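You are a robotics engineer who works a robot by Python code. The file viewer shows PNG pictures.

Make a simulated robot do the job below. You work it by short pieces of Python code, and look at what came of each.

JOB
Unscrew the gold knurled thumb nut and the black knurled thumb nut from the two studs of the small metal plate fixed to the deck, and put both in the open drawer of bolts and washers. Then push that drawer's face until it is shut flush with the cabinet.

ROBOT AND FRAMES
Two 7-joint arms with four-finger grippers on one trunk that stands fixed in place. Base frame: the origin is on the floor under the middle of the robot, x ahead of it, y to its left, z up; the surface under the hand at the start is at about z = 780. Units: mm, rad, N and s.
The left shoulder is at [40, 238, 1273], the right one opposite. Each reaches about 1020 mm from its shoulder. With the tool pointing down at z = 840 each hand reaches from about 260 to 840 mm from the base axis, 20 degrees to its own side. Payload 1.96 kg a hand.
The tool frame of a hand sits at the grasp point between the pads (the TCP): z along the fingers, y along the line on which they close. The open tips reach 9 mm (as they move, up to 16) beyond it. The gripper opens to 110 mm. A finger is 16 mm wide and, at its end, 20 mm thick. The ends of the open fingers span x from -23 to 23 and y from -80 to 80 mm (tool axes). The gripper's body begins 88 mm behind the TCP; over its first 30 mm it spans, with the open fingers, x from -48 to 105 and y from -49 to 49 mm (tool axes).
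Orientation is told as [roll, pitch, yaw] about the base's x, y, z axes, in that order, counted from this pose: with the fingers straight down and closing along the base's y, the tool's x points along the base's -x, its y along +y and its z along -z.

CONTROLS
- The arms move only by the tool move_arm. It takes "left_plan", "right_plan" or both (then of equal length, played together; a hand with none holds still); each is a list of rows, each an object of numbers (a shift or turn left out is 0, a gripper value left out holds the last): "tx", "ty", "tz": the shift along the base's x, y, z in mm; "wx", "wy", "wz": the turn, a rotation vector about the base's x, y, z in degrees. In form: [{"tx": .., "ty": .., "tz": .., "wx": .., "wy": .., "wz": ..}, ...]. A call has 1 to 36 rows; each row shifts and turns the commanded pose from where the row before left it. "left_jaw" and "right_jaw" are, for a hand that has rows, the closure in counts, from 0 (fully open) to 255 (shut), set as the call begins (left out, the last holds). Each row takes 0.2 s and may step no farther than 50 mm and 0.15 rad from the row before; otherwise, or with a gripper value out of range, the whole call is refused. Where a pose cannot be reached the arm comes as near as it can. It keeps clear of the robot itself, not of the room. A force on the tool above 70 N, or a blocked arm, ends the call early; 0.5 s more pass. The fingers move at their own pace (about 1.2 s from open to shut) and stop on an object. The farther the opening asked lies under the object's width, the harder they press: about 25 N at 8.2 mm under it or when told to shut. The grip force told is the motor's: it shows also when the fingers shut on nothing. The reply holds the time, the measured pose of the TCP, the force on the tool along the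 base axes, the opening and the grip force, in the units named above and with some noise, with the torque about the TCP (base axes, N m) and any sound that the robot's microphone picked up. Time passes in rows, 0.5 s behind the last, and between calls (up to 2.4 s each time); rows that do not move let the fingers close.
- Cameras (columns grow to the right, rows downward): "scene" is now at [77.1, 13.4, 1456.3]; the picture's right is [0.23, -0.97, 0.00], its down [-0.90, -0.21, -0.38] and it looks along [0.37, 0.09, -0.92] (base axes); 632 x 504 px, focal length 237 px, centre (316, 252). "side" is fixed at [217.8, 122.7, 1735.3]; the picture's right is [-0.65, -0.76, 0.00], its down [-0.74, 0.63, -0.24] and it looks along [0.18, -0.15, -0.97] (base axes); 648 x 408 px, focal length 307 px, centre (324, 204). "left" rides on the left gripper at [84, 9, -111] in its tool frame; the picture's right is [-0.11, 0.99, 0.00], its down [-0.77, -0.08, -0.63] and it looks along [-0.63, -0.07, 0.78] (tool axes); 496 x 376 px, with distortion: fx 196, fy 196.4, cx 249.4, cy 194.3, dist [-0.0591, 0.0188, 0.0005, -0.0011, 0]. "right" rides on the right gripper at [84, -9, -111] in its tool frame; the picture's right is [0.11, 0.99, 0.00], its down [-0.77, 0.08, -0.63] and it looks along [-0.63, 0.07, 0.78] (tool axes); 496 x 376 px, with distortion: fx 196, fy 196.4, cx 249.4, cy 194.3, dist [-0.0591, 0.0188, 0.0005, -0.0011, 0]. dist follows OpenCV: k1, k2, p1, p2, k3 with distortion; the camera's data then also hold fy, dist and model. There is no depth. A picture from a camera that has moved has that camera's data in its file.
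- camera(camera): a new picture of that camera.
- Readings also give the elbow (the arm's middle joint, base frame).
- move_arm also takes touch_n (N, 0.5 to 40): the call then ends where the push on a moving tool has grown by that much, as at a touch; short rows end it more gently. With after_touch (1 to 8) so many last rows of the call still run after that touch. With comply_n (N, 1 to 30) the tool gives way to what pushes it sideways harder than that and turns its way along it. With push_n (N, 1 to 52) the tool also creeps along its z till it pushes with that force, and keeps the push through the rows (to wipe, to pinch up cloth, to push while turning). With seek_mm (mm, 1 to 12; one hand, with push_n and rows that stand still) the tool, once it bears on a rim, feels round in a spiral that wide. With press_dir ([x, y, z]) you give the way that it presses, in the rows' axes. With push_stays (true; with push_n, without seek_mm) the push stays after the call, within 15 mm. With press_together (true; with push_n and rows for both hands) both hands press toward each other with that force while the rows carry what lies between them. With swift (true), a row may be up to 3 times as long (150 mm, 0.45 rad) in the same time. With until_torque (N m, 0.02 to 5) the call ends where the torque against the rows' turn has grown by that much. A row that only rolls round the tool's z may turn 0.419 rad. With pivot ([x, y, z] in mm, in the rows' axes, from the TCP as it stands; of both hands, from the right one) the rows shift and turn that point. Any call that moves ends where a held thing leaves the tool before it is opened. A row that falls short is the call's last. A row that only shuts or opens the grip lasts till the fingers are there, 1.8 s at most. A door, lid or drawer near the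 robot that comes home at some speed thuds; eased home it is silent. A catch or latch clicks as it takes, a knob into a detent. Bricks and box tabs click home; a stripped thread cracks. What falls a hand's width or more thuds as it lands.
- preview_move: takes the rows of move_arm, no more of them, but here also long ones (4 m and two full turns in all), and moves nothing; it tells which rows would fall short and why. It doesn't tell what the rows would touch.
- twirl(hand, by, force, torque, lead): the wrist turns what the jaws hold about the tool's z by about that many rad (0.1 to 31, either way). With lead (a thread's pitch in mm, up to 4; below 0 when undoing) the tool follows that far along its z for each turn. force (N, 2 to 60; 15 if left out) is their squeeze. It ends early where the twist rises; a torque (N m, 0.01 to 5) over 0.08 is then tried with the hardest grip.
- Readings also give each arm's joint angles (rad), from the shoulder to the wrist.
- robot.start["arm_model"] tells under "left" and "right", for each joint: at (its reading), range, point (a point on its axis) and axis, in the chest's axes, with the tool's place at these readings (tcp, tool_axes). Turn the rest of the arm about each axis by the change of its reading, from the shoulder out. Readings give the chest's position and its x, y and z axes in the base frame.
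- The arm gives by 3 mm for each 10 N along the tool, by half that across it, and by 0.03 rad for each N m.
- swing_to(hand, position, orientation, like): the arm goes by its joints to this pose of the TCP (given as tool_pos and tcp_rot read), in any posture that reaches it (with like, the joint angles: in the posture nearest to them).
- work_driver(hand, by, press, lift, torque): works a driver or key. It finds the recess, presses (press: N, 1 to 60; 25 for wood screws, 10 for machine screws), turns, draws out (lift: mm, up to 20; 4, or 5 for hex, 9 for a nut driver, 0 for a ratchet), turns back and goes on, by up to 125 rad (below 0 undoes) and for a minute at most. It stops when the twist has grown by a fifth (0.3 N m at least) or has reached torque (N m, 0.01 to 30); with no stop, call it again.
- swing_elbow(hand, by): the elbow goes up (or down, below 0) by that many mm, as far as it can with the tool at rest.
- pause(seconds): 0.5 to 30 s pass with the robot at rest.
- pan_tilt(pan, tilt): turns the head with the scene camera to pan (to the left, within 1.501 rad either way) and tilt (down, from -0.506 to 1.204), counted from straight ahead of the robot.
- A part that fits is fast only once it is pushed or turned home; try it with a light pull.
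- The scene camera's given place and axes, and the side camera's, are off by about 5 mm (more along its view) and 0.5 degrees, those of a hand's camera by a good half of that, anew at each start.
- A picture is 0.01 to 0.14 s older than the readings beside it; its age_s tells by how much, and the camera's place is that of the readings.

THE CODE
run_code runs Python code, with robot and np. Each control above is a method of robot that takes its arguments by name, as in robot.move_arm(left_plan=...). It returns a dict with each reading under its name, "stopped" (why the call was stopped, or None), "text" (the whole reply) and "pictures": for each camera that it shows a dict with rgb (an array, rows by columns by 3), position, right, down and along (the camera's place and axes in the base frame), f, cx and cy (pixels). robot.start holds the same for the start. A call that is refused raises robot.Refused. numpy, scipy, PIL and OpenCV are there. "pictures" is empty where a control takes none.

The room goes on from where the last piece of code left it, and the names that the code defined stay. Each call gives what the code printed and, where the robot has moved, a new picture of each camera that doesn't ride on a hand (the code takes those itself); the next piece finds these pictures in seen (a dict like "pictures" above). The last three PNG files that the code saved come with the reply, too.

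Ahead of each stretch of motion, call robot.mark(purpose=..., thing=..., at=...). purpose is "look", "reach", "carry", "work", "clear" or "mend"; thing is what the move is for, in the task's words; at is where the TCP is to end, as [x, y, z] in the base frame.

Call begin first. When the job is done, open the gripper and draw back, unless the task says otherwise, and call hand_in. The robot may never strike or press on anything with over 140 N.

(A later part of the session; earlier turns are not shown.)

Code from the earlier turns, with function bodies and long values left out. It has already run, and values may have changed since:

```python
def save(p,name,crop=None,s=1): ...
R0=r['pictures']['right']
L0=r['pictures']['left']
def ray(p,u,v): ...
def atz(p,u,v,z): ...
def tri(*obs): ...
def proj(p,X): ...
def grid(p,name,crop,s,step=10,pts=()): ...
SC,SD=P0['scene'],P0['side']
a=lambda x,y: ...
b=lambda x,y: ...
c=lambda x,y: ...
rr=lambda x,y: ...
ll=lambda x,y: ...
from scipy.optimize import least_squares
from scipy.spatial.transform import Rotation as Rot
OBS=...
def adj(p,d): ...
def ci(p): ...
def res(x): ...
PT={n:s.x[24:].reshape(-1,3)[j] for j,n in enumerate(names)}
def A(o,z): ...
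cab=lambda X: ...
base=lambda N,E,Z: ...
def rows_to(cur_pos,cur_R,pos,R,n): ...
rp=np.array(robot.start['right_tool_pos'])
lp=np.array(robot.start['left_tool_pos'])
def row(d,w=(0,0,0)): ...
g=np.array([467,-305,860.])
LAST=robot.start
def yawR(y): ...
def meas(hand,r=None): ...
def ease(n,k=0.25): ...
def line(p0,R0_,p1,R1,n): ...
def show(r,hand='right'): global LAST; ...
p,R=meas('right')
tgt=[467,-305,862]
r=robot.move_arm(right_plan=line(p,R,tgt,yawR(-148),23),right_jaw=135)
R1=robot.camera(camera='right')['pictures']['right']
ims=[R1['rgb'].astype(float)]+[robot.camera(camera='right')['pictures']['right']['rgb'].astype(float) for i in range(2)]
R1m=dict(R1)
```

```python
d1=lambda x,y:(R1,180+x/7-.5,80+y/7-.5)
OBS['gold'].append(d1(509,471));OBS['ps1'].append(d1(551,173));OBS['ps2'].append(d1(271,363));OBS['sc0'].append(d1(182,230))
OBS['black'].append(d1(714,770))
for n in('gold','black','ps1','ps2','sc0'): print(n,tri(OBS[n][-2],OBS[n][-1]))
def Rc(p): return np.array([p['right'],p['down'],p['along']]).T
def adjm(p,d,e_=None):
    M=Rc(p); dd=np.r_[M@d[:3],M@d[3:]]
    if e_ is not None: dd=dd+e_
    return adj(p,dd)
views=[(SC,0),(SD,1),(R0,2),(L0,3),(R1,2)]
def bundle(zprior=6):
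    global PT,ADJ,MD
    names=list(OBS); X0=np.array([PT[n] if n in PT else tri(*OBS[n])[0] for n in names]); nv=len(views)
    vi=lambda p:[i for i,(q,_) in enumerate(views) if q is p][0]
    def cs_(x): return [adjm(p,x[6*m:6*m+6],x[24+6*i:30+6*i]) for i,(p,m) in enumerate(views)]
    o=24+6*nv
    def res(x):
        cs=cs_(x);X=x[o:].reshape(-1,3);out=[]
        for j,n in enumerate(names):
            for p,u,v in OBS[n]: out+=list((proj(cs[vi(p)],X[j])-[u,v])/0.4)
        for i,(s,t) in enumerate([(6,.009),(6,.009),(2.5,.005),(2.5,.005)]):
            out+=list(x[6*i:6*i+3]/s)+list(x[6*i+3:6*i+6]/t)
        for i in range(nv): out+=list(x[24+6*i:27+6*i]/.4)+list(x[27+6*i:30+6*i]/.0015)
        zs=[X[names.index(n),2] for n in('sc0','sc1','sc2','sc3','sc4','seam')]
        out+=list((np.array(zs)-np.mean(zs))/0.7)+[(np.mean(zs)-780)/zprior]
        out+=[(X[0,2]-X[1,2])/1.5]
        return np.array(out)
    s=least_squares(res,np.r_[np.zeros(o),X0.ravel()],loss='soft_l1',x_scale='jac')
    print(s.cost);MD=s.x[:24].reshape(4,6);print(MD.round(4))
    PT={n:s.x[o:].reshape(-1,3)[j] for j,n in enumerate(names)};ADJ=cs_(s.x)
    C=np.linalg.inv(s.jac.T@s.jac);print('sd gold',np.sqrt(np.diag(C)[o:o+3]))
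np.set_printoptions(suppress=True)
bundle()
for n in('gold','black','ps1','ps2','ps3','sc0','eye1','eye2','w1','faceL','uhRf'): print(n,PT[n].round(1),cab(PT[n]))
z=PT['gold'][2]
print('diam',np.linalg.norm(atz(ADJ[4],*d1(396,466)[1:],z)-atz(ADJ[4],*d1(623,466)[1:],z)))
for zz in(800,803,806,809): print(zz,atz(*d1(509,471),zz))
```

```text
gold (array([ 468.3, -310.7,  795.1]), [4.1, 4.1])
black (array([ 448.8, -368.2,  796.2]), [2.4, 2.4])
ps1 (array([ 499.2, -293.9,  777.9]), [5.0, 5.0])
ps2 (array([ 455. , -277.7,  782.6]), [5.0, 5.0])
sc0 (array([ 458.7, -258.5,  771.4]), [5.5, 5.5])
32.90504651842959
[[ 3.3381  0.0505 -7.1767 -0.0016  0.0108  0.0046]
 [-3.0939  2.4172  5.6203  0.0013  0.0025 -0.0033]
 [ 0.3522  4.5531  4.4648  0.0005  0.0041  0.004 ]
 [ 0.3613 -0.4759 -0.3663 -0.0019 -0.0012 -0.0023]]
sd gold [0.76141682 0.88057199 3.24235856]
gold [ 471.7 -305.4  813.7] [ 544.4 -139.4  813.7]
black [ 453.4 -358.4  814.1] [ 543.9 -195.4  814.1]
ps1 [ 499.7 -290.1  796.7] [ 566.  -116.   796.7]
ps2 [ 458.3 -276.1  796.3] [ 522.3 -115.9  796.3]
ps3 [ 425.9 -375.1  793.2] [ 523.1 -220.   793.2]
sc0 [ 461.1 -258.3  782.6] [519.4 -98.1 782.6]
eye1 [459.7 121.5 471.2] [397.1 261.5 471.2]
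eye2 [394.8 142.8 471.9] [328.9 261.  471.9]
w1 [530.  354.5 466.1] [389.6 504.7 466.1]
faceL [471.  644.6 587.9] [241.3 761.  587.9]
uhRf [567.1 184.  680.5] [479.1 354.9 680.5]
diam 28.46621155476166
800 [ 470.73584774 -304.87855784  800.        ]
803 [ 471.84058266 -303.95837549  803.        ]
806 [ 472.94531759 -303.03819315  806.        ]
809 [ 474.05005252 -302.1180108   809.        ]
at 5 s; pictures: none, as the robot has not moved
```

```python
CP=np.array([467,-305,862.]);CR=yawR(-148)
def go(tgt,R=None,n=6,**kw):
    global CP,CR
    R=CR if R is None else R
    r=robot.move_arm(right_plan=line(CP,CR,tgt,R,n),**kw);show(r)
    CP=np.array(tgt,float);CR=R
    return r
tgt=[471.2,-305.5,814]
robot.mark(purpose='reach',thing='gold knurled thumb nut',at=tgt)
r=go(tgt,n=7,right_jaw=163,touch_n=4)
print(r['text'])
R2=robot.camera(camera='right')['pictures']['right']
grid(R2,'a.png',(170,100,340,260),6,10,pts=[proj(adjm(R2,MD[2]),PT[k]) for k in('gold','black','ps1','ps2','sc0')])
```

```text
t 7.5 stopped None tool_pos=[472.5, -306.3, 815.3] tcp_rot=[-0.001, -0.005, -2.585] force=[-2.0, 0.5, 0.4] moment=[0.01, -0.01, 0.02] grip_width=40.9 grip_force=3.4 joint angles=[0.75, 0.909, -1.114, 1.974, -2.693, 1.883, -0.202] elbow=[251.7, -570.8, 1068.0]
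time: 7.5
left_tool_pos: [573.8, 213.6, 1070.5]
left_tcp_rot: [0.001, 0.0, 0.001]
left_force: [0.4, 0.3, 0.0]
left_moment: [0.0, -0.01, 0.01]
left_grip_width: 110.1
left_grip_force: 0.0
left_joint angles: [1.473, 0.716, -1.36, 1.84, 2.283, -2.15, 1.861]
left_elbow: [394.3, 506.3, 1243.9]
right_tool_pos: [472.5, -306.3, 815.3]
right_tcp_rot: [-0.001, -0.005, -2.585]
right_force: [-2.0, 0.5, 0.4]
right_moment: [0.01, -0.01, 0.02]
right_grip_width: 40.9
right_grip_force: 3.4
right_joint angles: [0.75, 0.909, -1.114, 1.974, -2.693, 1.883, -0.202]
right_elbow: [251.7, -570.8, 1068.0]
right joints allow a turn about the tool's z of: [3.316, -3.491]
chest position: [0.5, 0.2, 1273.6]
chest axes: [[1.0, 0.0, -0.0001], [0.0, 1.0, 0.0], [0.0001, 0.0, 1.0]]
head pan, tilt: [0.23, 1.18]
at 8 s; pictures: scene, side, a.png
```

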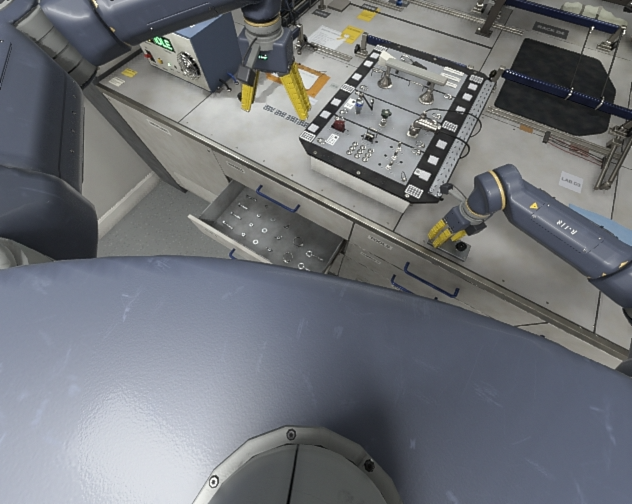

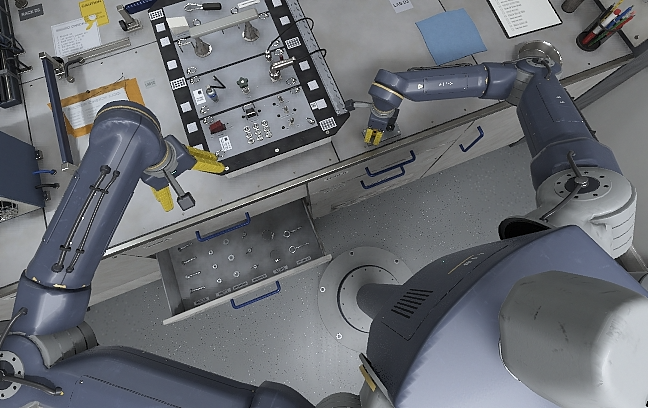

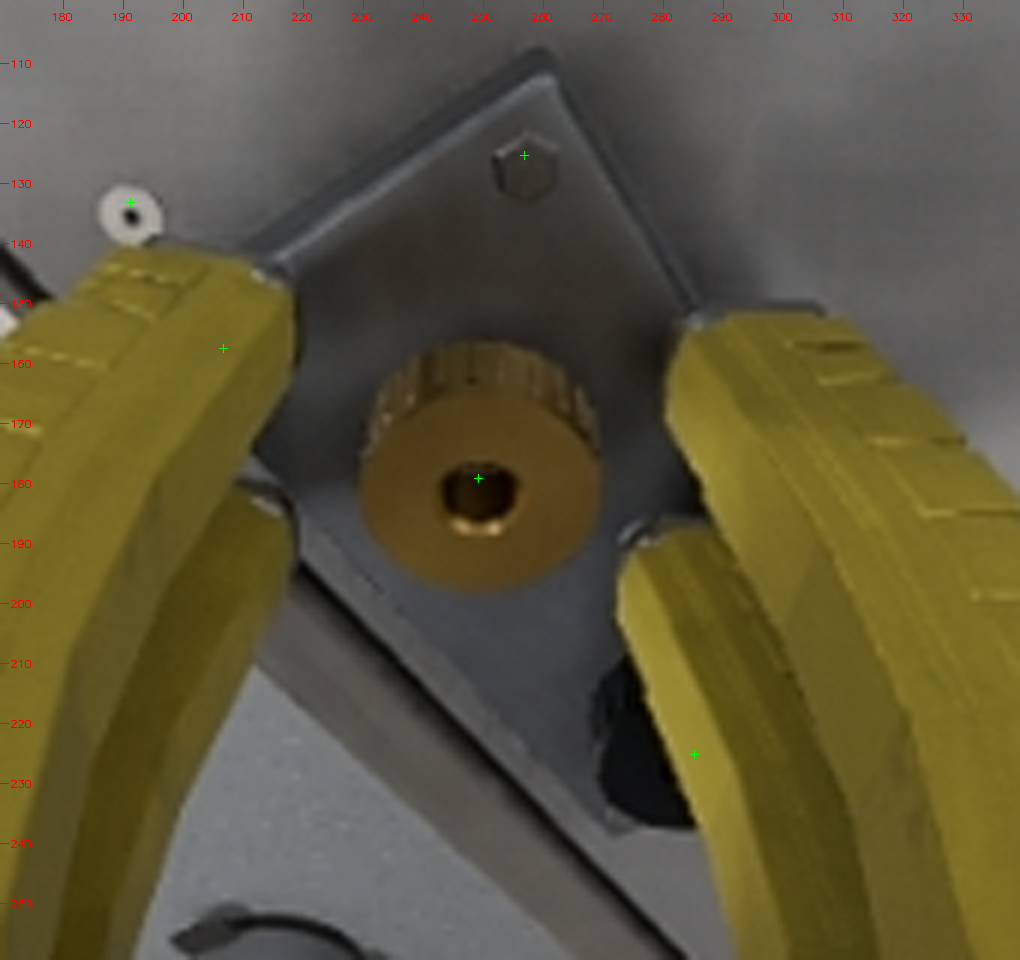

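```python
for i in range(3):
    q=robot.camera(camera='right')['pictures']['right'];print(q['position'],q['along'],q['right'])
print(R2['position'],R2['along'])
d2=lambda x,y:(R2,170+x/6-.5,100+y/6-.5)
OBS['gold'].append(d2(480,496));OBS['ps1'].append(d2(527,170));OBS['sc0'].append(d2(131,216))
views.append((R2,2))
for n in('gold','ps1','sc0'): print(n,tri(OBS[n][-2],OBS[n][-1]))
bundle()
for n in('gold','black','ps1','ps2','ps3','sc0'): print(n,PT[n].round(1),cab(PT[n]))
z=PT['gold'][2]
print('diam',np.linalg.norm(atz(ADJ[5],*d2(360,485)[1:],z)-atz(ADJ[5],*d2(601,495)[1:],z)))
for zz in(800,803,806,809,812,815): print(zz,atz(*d2(480,496),zz),atz(ADJ[5],*d2(480,496)[1:],zz))
```

```text
[ 537.5 -253.1  925.9] [-0.4994 -0.3891 -0.7741] [ 0.6166 -0.7873 -0.002 ]
[ 537.5 -253.1  925.9] [-0.4994 -0.3891 -0.7741] [ 0.6166 -0.7873 -0.002 ]
[ 537.5 -253.1  925.9] [-0.4994 -0.3891 -0.7741] [ 0.6166 -0.7873 -0.002 ]
[ 537.5 -253.1  925.9] [-0.4994 -0.3891 -0.7741]
gold (array([ 480.2, -297.4,  825.2]), [0.3, 0.3])
ps1 (array([ 506.4, -282.8,  811. ]), [0.3, 0.3])
sc0 (array([ 468.6, -253.8,  792.8]), [0.6, 0.6])
35.53605810815414
[[ 4.1699  0.2886 -5.7724 -0.0005  0.0111  0.0047]
 [-2.6157  2.3726  7.6428  0.0021  0.0023 -0.0028]
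 [-0.1767  3.9858  4.4745 -0.001   0.0047  0.0046]
 [-0.6635 -0.4697 -0.4528 -0.0024 -0.0019 -0.0023]]
sd gold [0.79380568 0.85079513 3.11011385]
gold [ 471.5 -305.1  815.4] [ 544.1 -139.2  815.4]
black [ 453.3 -357.8  815.4] [ 543.6 -194.8  815.4]
ps1 [ 499.4 -289.9  798.2] [ 565.7 -115.8  798.2]
ps2 [ 458.2 -276.   797.6] [ 522.3 -115.8  797.6]
ps3 [ 426.  -374.6  794.3] [ 523.  -219.5  794.3]
sc0 [ 461.  -258.3  784.1] [519.2 -98.1 784.1]
diam 27.50734350645885
800 [ 466.05732218 -308.8258185   800.        ] [ 462.67956268 -312.09451036  800.        ]
803 [ 467.7596894  -307.49795944  803.        ] [ 464.37156701 -310.751981    803.        ]
806 [ 469.46205663 -306.17010038  806.        ] [ 466.06357134 -309.40945163  806.        ]
809 [ 471.16442385 -304.84224132  809.        ] [ 467.75557567 -308.06692227  809.        ]
812 [ 472.86679107 -303.51438226  812.        ] [ 469.44758    -306.72439291  812.        ]
815 [ 474.5691583 -302.1865232  815.       ] [ 471.13958433 -305.38186354  815.        ]
at 8 s; pictures: none, as the robot has not moved
```

```python
robot.mark(purpose='work',thing='gold knurled thumb nut',at=[471,-305,814])
r=go([470.7,-305.0,813.5],n=2,right_jaw=205)
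def look(name='a.png',crop=(170,100,340,260),s=6):
    q=robot.camera(camera='right')['pictures']['right'];grid(q,name,crop,s,10 if s>3 else 40);return q
R3=look()
```

```text
t 8.4 stopped None tool_pos=[471.0, -306.2, 815.5] tcp_rot=[-0.001, -0.005, -2.585] force=[0.6, -0.1, -0.4] moment=[-0.06, 0.04, 0.03] grip_width=22.9 grip_force=4.9 joint angles=[0.749, 0.911, -1.114, 1.977, -2.693, 1.883, -0.201] elbow=[252.8, -569.6, 1064.1]
at 8 s; pictures: scene, side, a.png
```

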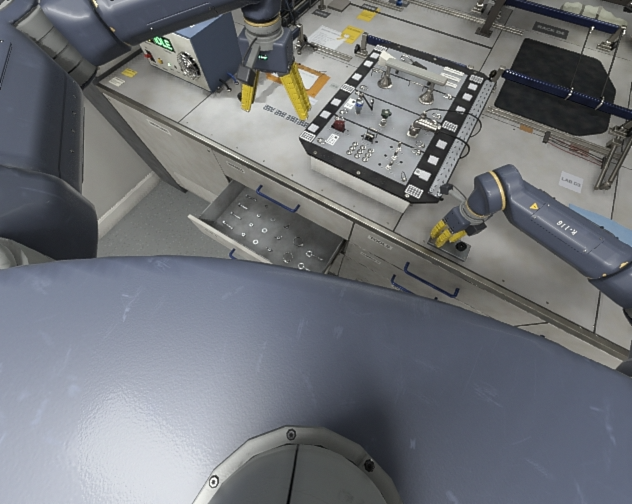

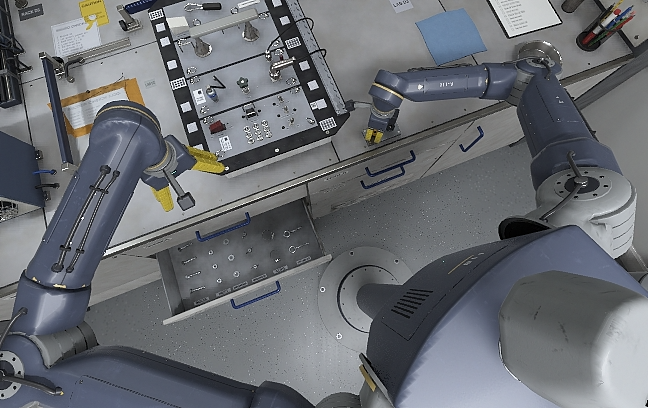

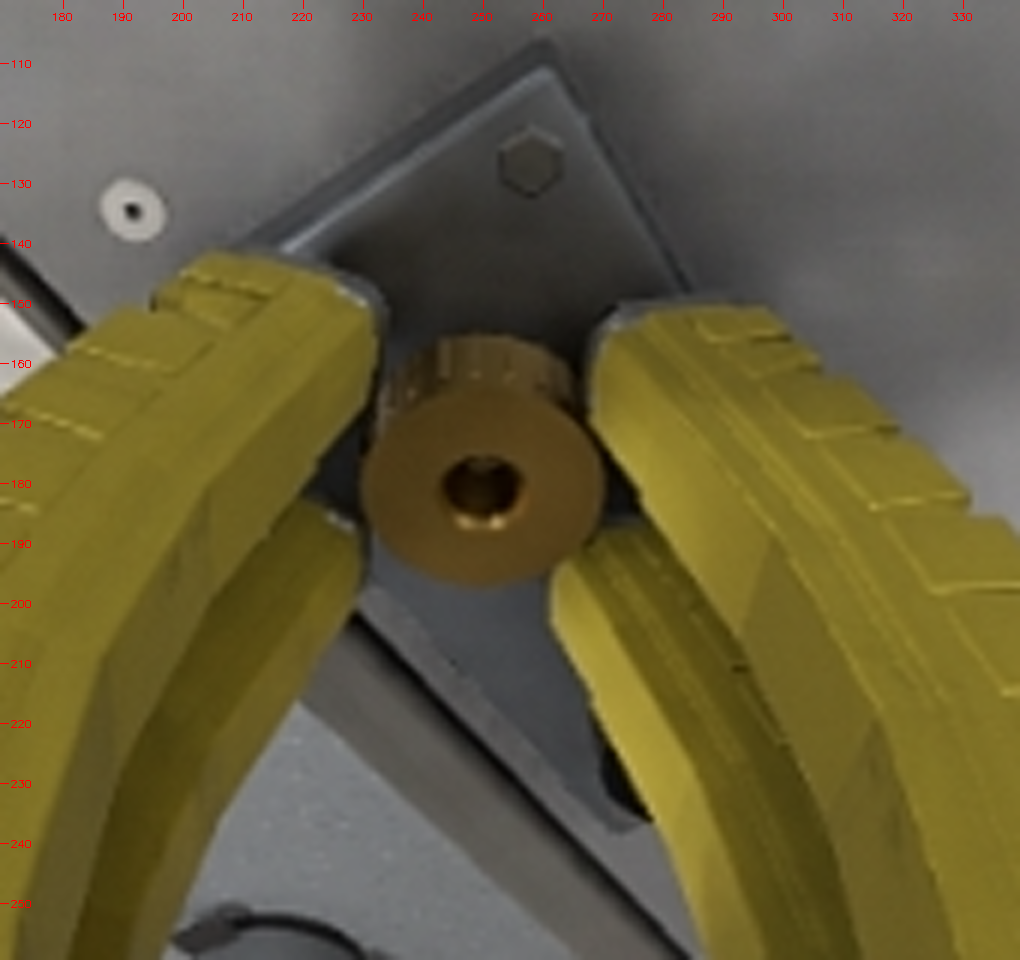

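```python
r=robot.twirl(hand='right',by=-1.35,force=20,lead=-1.25);show(r);print(r['text']);print([k for k in r if k not in robot.start])
R4=look()
```

```text
t 12.6 stopped None tool_pos=[471.1, -307.2, 815.3] tcp_rot=[0.004, -0.002, -1.232] force=[-0.3, 0.2, -0.7] moment=[0.01, 0.01, -0.01] grip_width=20.2 grip_force=4.3 joint angles=[1.021, 0.96, -1.491, 1.981, -2.501, 1.625, -1.339] elbow=[281.8, -583.3, 1130.6]
time: 12.6
left_tool_pos: [573.8, 213.7, 1070.5]
left_tcp_rot: [0.001, 0.0, 0.001]
left_force: [0.1, 0.5, 0.0]
left_mean force: [-0.03, -0.1, -0.22]
left_moment: [0.0, 0.0, -0.03]
left_grip_width: 110.1
left_grip_force: 0.2
left_joint angles: [1.473, 0.716, -1.36, 1.84, 2.283, -2.15, 1.861]
left_elbow: [394.3, 506.3, 1243.9]
right_tool_pos: [471.1, -307.2, 815.3]
right_tcp_rot: [0.004, -0.002, -1.232]
right_force: [-0.3, 0.2, -0.7]
right_mean force: [-0.48, -0.4, 0.03]
right_moment: [0.01, 0.01, -0.01]
right_grip_width: 20.2
right_grip_force: 4.3
right_joint angles: [1.021, 0.96, -1.491, 1.981, -2.501, 1.625, -1.339]
right_elbow: [281.8, -583.3, 1130.6]
chest position: [0.4, 0.3, 1273.6]
chest axes: [[1.0, 0.0, 0.0], [0.0, 1.0, -0.0001], [0.0, 0.0001, 1.0]]
head pan, tilt: [0.23, 1.18]
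fingers rolled: -1.344
strokes: 2
['left_mean force', 'right_mean force', 'fingers rolled', 'strokes']
at 13 s; pictures: scene, side, a.png
```

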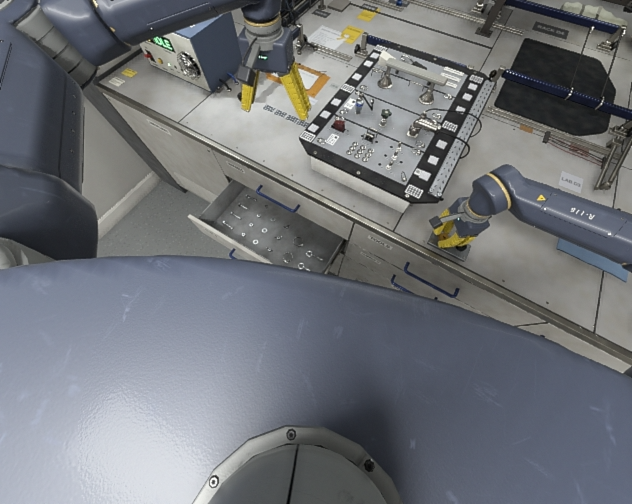

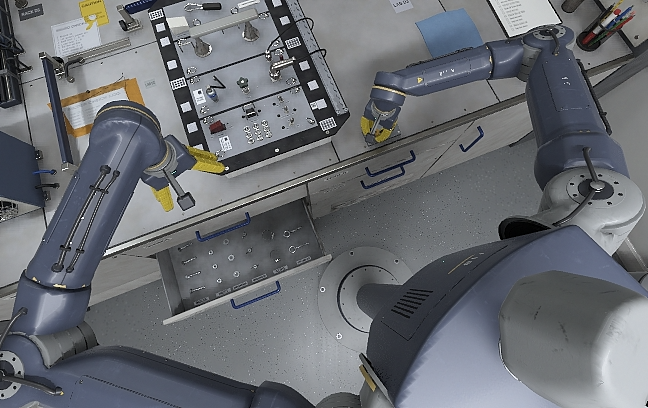

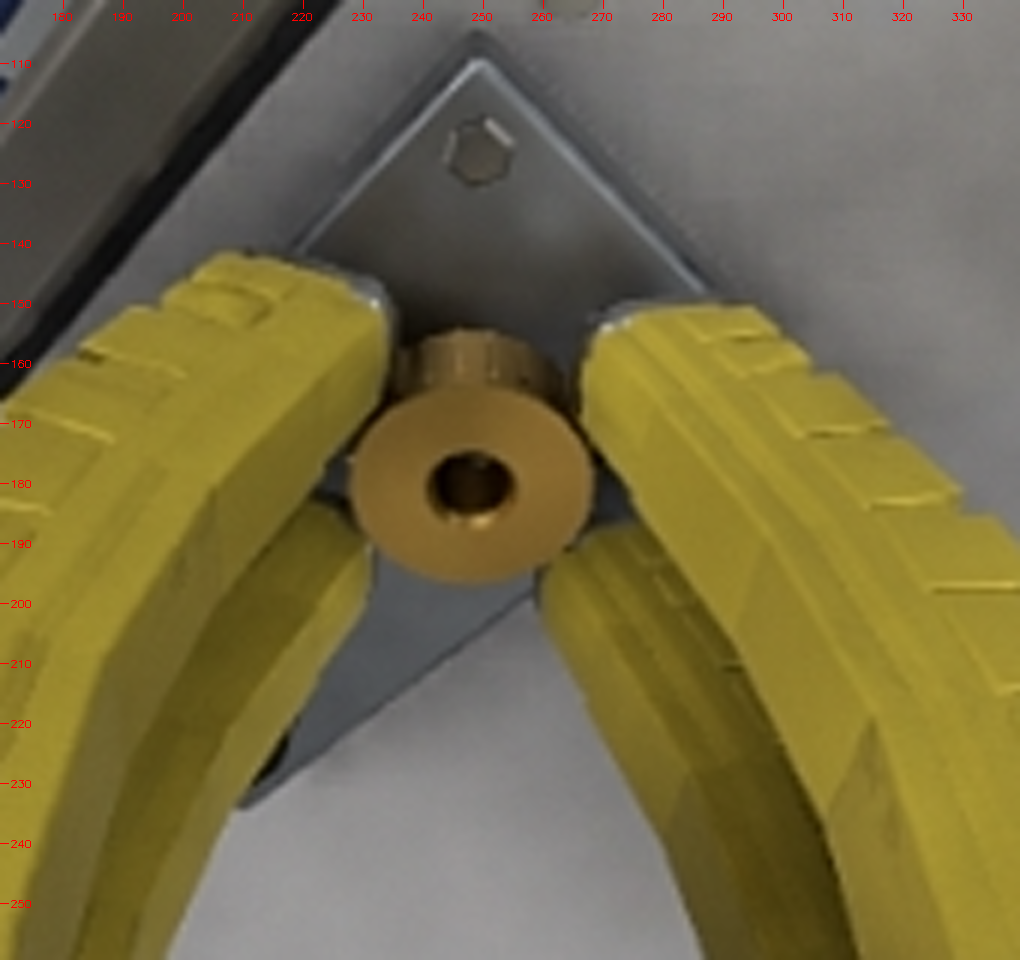

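```python
r=robot.move_arm(right_plan=[row((0,0,0))]+[row((0,0,-0.4),(0,0,-77.4*k)) for k in(.2,.3,.3,.2)],right_jaw=185);show(r)
r=robot.move_arm(right_plan=[row((0,0,0))],right_jaw=235);show(r)
R5=look()
```

```text
t 14.5 stopped None tool_pos=[472.5, -307.8, 812.7] tcp_rot=[-0.002, -0.001, -2.592] force=[0.1, -0.4, -0.2] moment=[-0.01, 0.0, -0.03] grip_width=32.0 grip_force=3.8 joint angles=[0.817, 0.932, -1.211, 1.972, -2.628, 1.803, -0.134] elbow=[259.4, -575.0, 1083.0]
t 15.3 stopped None tool_pos=[472.5, -307.4, 812.8] tcp_rot=[-0.002, -0.001, -2.591] force=[0.2, 0.5, 0.2] moment=[-0.01, 0.0, 0.01] grip_width=14.2 grip_force=15.4 joint angles=[0.817, 0.932, -1.211, 1.974, -2.628, 1.803, -0.136] elbow=[259.4, -575.0, 1083.0]
at 15 s; pictures: scene, side, a.png
```

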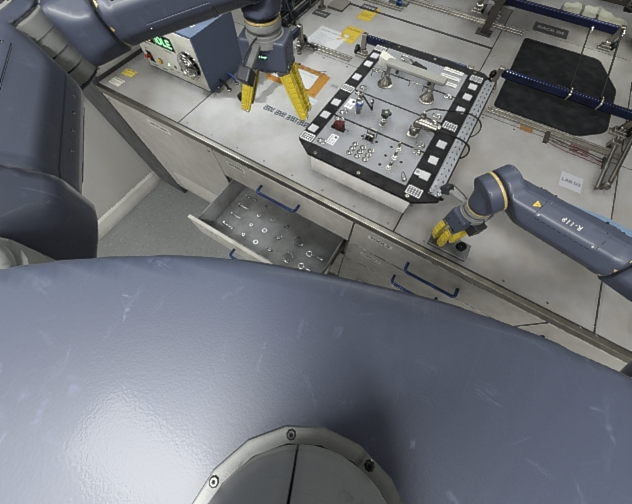

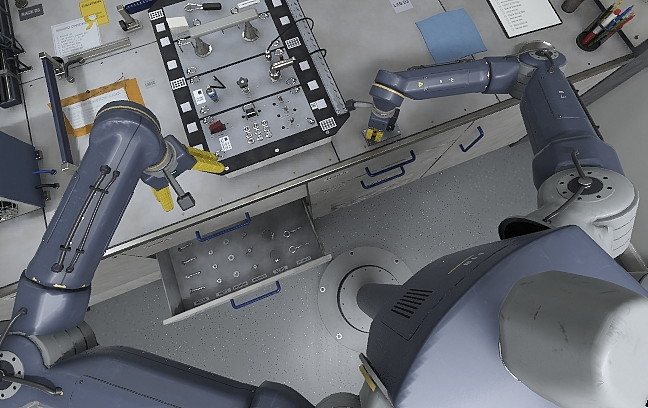

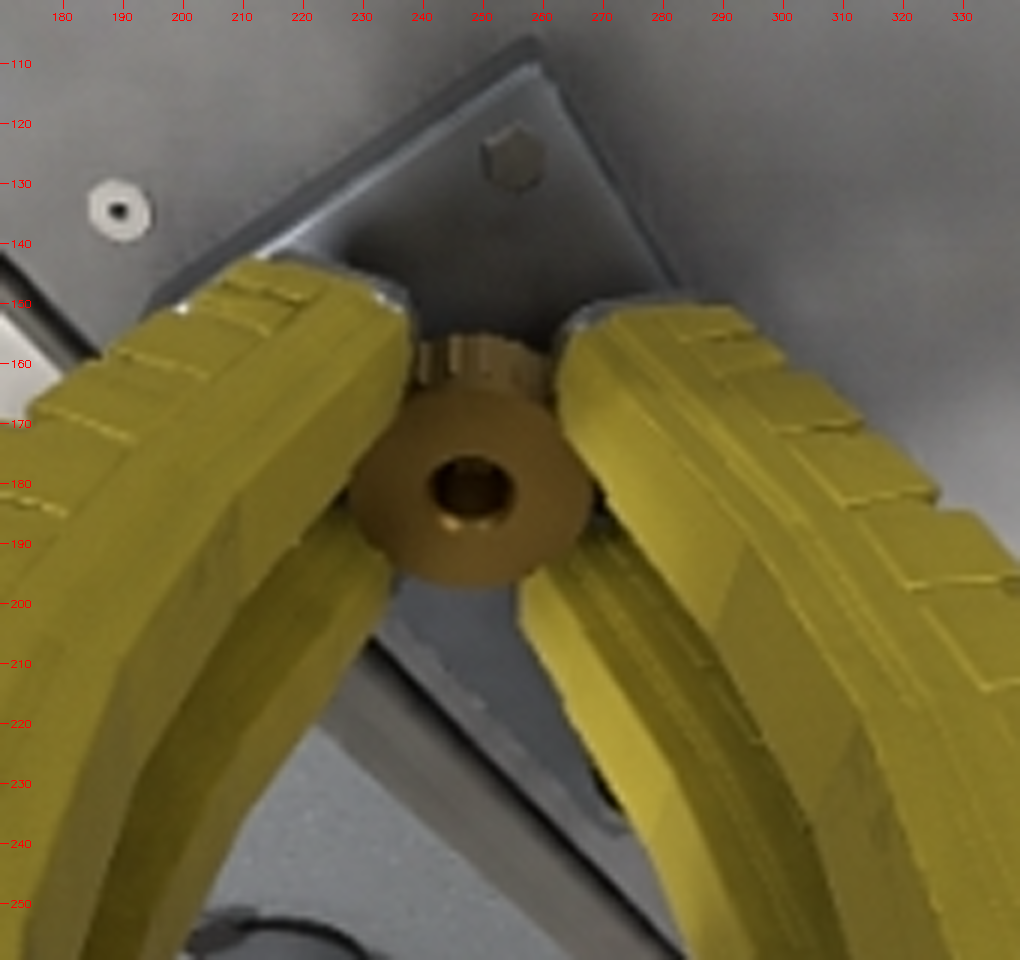

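```python
def extra(r): print({k:r[k] for k in r if k not in robot.start and 'left' not in k})
r=robot.twirl(hand='right',by=-6.28,force=18,lead=-1.25);show(r);extra(r)
R6=look()
```

```text
t 28.0 stopped None tool_pos=[471.3, -307.9, 816.5] tcp_rot=[0.003, -0.004, 0.552] force=[0.9, -0.1, -0.3] moment=[0.02, 0.03, -0.01] grip_width=21.9 grip_force=4.1 joint angles=[1.337, 0.941, -1.915, 1.983, -2.318, 1.351, -2.932] elbow=[314.5, -576.4, 1195.9]
{'right_mean force': [0.2, 0.42, -1.72], 'fingers rolled': -6.283, 'strokes': 3}
at 28 s; pictures: scene, side, a.png
```

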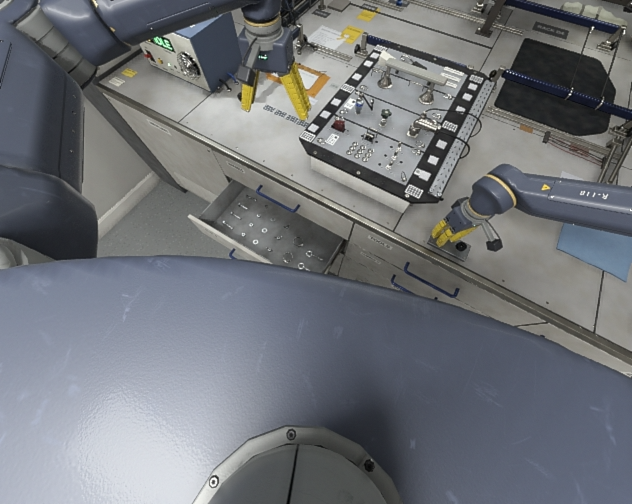

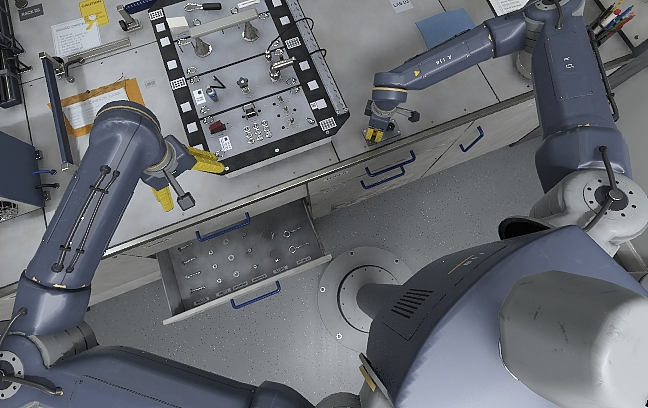

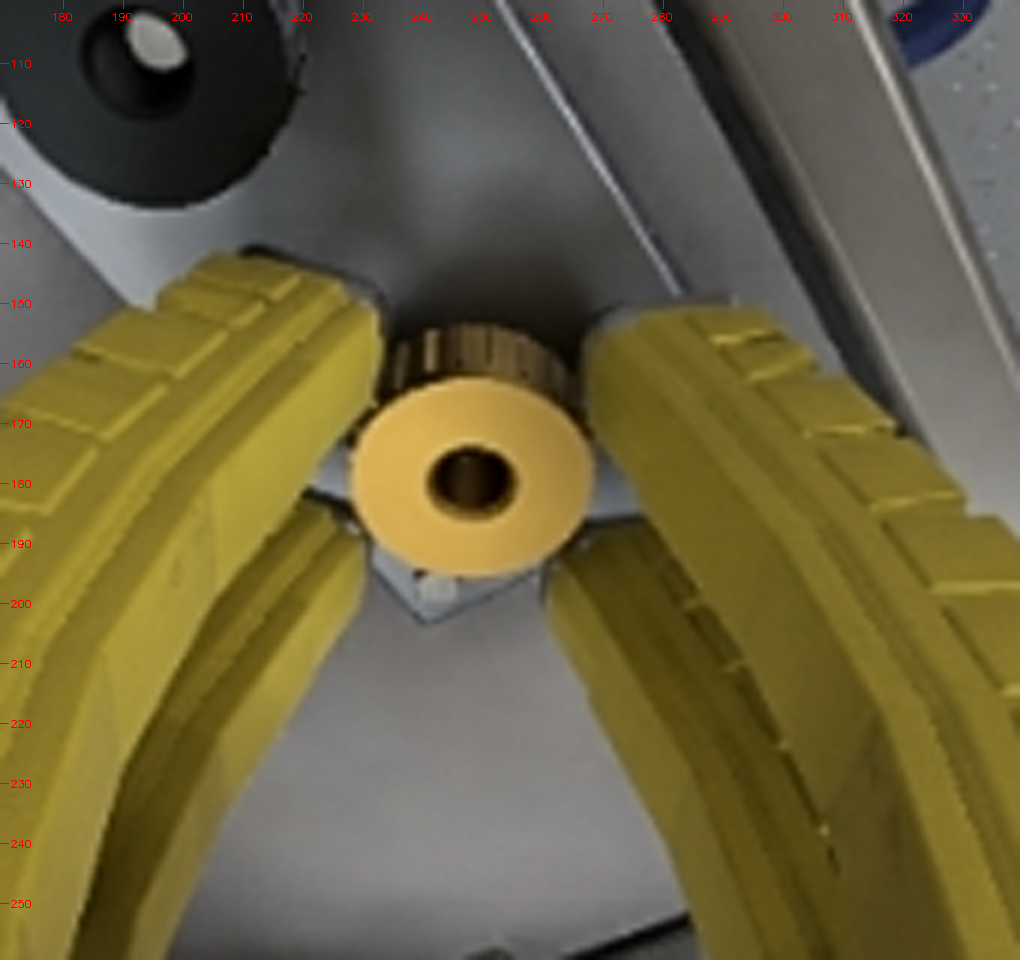

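```python
print(atz(adjm(R6,MD[2]),170+138/6-.5,100+62/6-.5,814),atz(adjm(R6,MD[2]),170+472/6-.5,100+482/6-.5,815.5))
def back(d=(0,0,0),ang=-180):
    ks=np.array([.6,1,1,1,1,1,1,1,.6]);ks/=ks.sum()
    r=robot.move_arm(right_plan=[row(np.array(d)*k,(0,0,ang*k)) for k in ks]);show(r);return r
back((0,0.8,-1.2))
r=robot.twirl(hand='right',by=-12.56,force=18,lead=-1.25);show(r);extra(r)
R7=look()
```

```text
[ 454.69277204 -360.10754277  814.        ] [ 472.79315919 -307.04689097  815.5       ]
t 30.2 stopped None tool_pos=[472.1, -306.1, 816.1] tcp_rot=[-0.001, -0.004, -2.592] force=[-0.3, -0.1, 0.0] moment=[-0.03, -0.01, 0.0] grip_width=21.9 grip_force=4.7 joint angles=[0.881, 0.941, -1.293, 1.976, -2.59, 1.761, -0.087] elbow=[267.9, -578.3, 1098.2]
t 56.9 stopped None tool_pos=[471.0, -307.6, 819.3] tcp_rot=[0.004, 0.0, 0.558] force=[0.9, -0.4, -0.9] moment=[0.03, -0.01, 0.03] grip_width=20.5 grip_force=4.8 joint angles=[1.396, 0.927, -1.988, 1.984, -2.286, 1.312, -2.906] elbow=[323.1, -572.1, 1209.5]
{'right_mean force': [-0.02, 0.58, -1.87], 'fingers rolled': -12.566, 'strokes': 5}
at 57 s; pictures: scene, side, a.png
```

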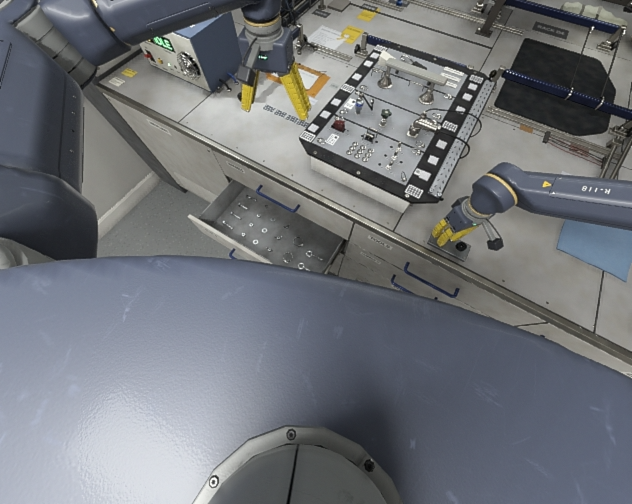

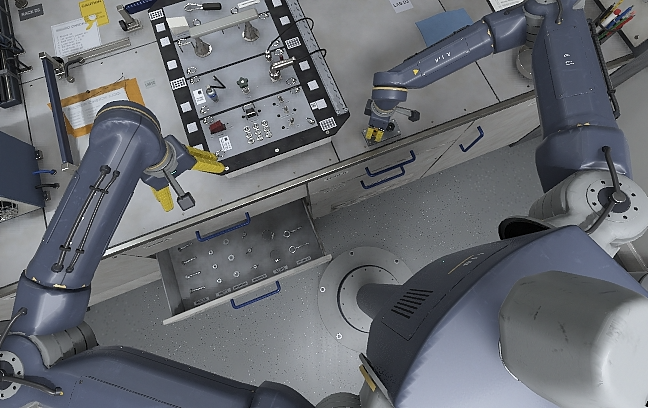

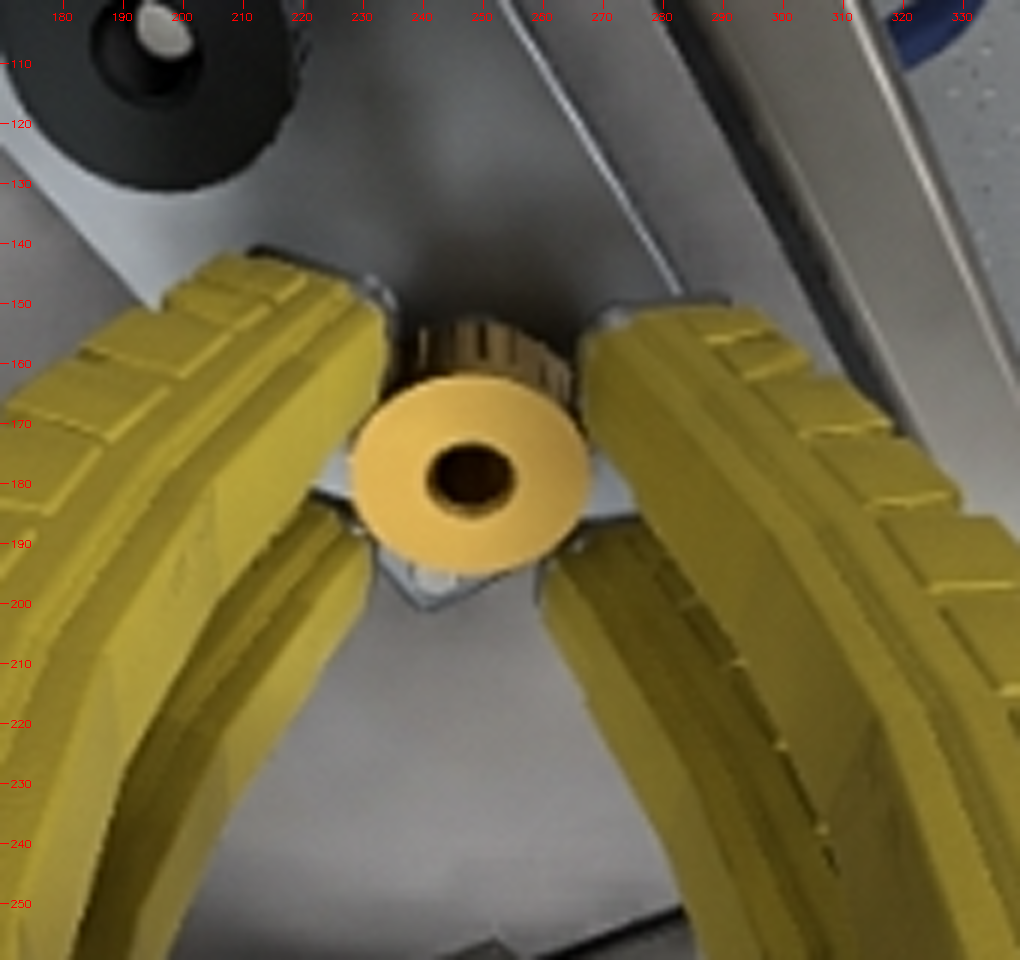

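```python
back((0,0.3,-2.5))
r=robot.twirl(hand='right',by=-25.13,force=18,lead=-1.25);show(r);extra(r)
R8=look()
```

```text
t 59.2 stopped None tool_pos=[471.8, -307.5, 818.2] tcp_rot=[-0.002, 0.001, -2.584] force=[0.0, 0.1, 0.4] moment=[-0.03, 0.02, -0.03] grip_width=20.5 grip_force=4.5 joint angles=[0.934, 0.955, -1.365, 1.981, -2.55, 1.707, -0.056] elbow=[269.1, -583.5, 1112.0]
t 99.6 stopped it has come off its thread and is still held tool_pos=[470.4, -307.6, 825.9] tcp_rot=[0.003, -0.006, 0.578] force=[0.0, 0.7, -0.3] moment=[0.02, -0.01, 0.02] grip_width=11.1 grip_force=26.1 joint angles=[1.419, 0.93, -2.007, 1.998, -2.279, 1.304, -2.913] elbow=[322.3, -573.0, 1214.8]
{'fingers rolled': -18.85, 'strokes': 7}
at 100 s; pictures: scene, side, a.png
```

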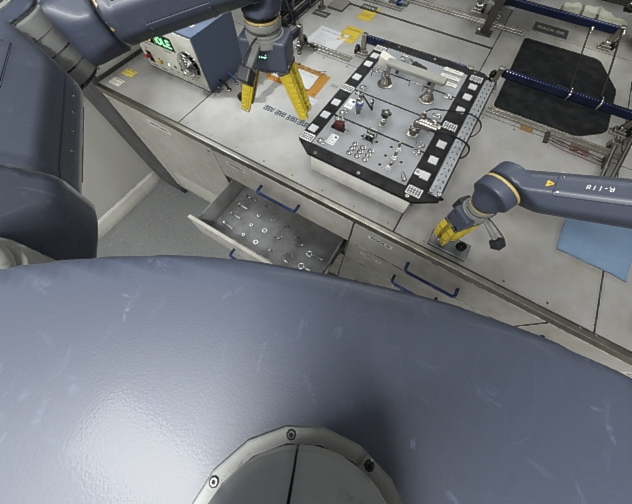

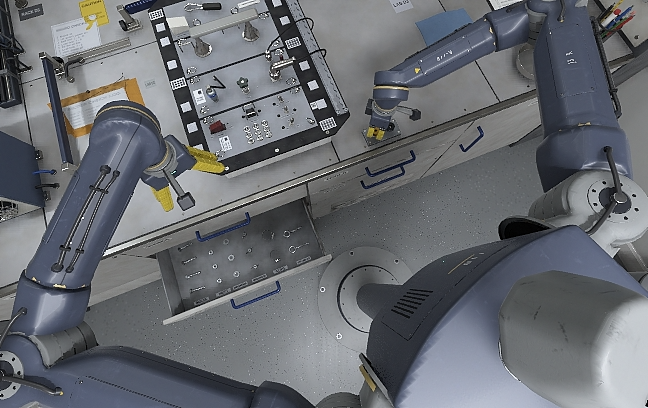

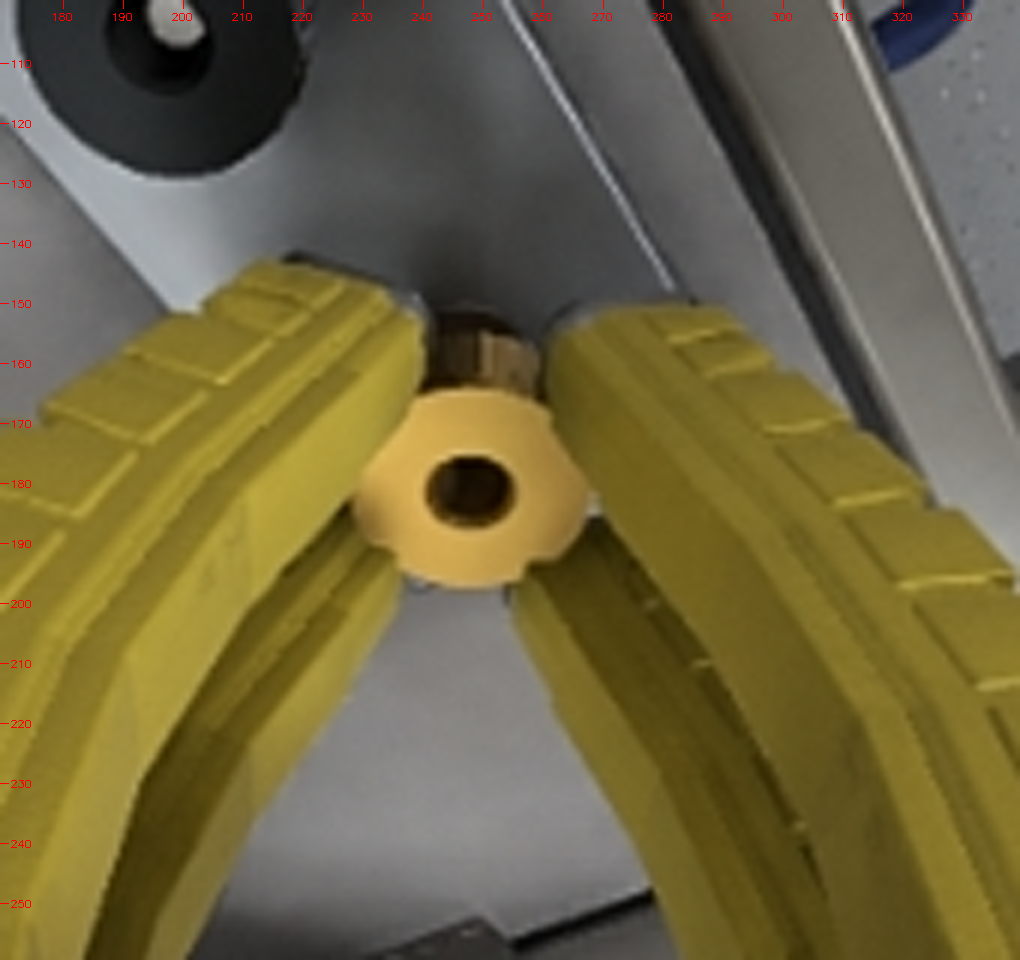

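```python
from scipy.interpolate import PchipInterpolator, CubicSpline
def path(W,T,yaws):
    W=np.array(W,float);t=np.arange(T[-1]+1)
    Pp=PchipInterpolator(T,W)(t);Y=PchipInterpolator(T,yaws)(t)
    B=np.array([base(*q) for q in Pp])
    rows=[row(B[i+1]-B[i],(0,0,Y[i+1]-Y[i])) for i in range(len(t)-1)]
    print('max step',np.linalg.norm(np.diff(B,axis=0),axis=1).max().round(1),np.abs(np.diff(Y)).max().round(2))
    return rows,B[-1]
p,R=meas('right');c0=cab(p);y0=np.degrees(LAST['right_tcp_rot'][2]);print(c0,y0)
rows,end=path([c0,c0+[0,0,5],c0+[0,0,26],[450,-80,866],[365,90,790],[360,205,650],[360,218,570],[360,218,555]],[0,1,3,9,16,22,25,26],[y0,y0,y0,-5,-58,-100,-108.6,-108.6])
print(robot.preview_move(right_plan=rows+[row((0,0,-75))])['text'])
```

```text
[ 543.8 -141.9  825.9] 33.11696055856158
max step 33.4 8.4
every row is in reach
at 100 s; pictures: scene, side
```

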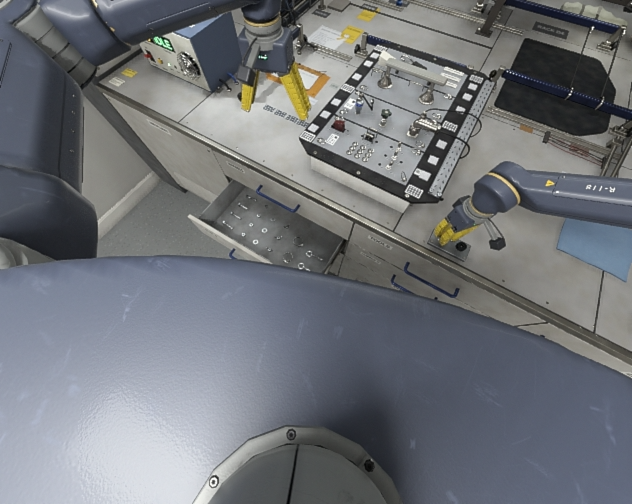

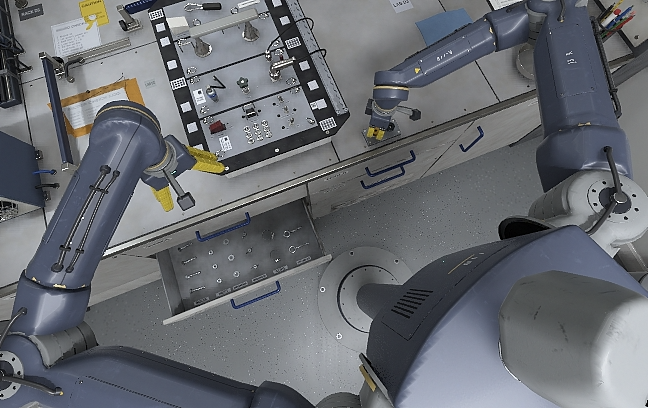

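```python
robot.mark(purpose='carry',thing='gold knurled thumb nut',at=[float(v) for v in end.round()])
r=robot.move_arm(right_plan=rows);show(r);extra(r)
R9=robot.camera(camera='right')['pictures']['right'];save(R9,'r.png',s=2)
L1=robot.camera(camera='left')['pictures']['left'];save(L1,'l.png',s=2)
```

```text
t 105.2 stopped None tool_pos=[411.9, 91.3, 555.8] tcp_rot=[-0.001, 0.002, -1.89] force=[-0.6, 0.0, -0.5] moment=[0.0, -0.02, 0.0] grip_width=11.1 grip_force=26.0 joint angles=[0.834, -0.028, -1.918, 1.148, -2.55, 1.246, -0.113] elbow=[357.2, -195.5, 969.2]
{"right joints allow a turn about the tool's z of": [3.316, -3.142]}
at 105 s; pictures: scene, side, r.png, l.png
```

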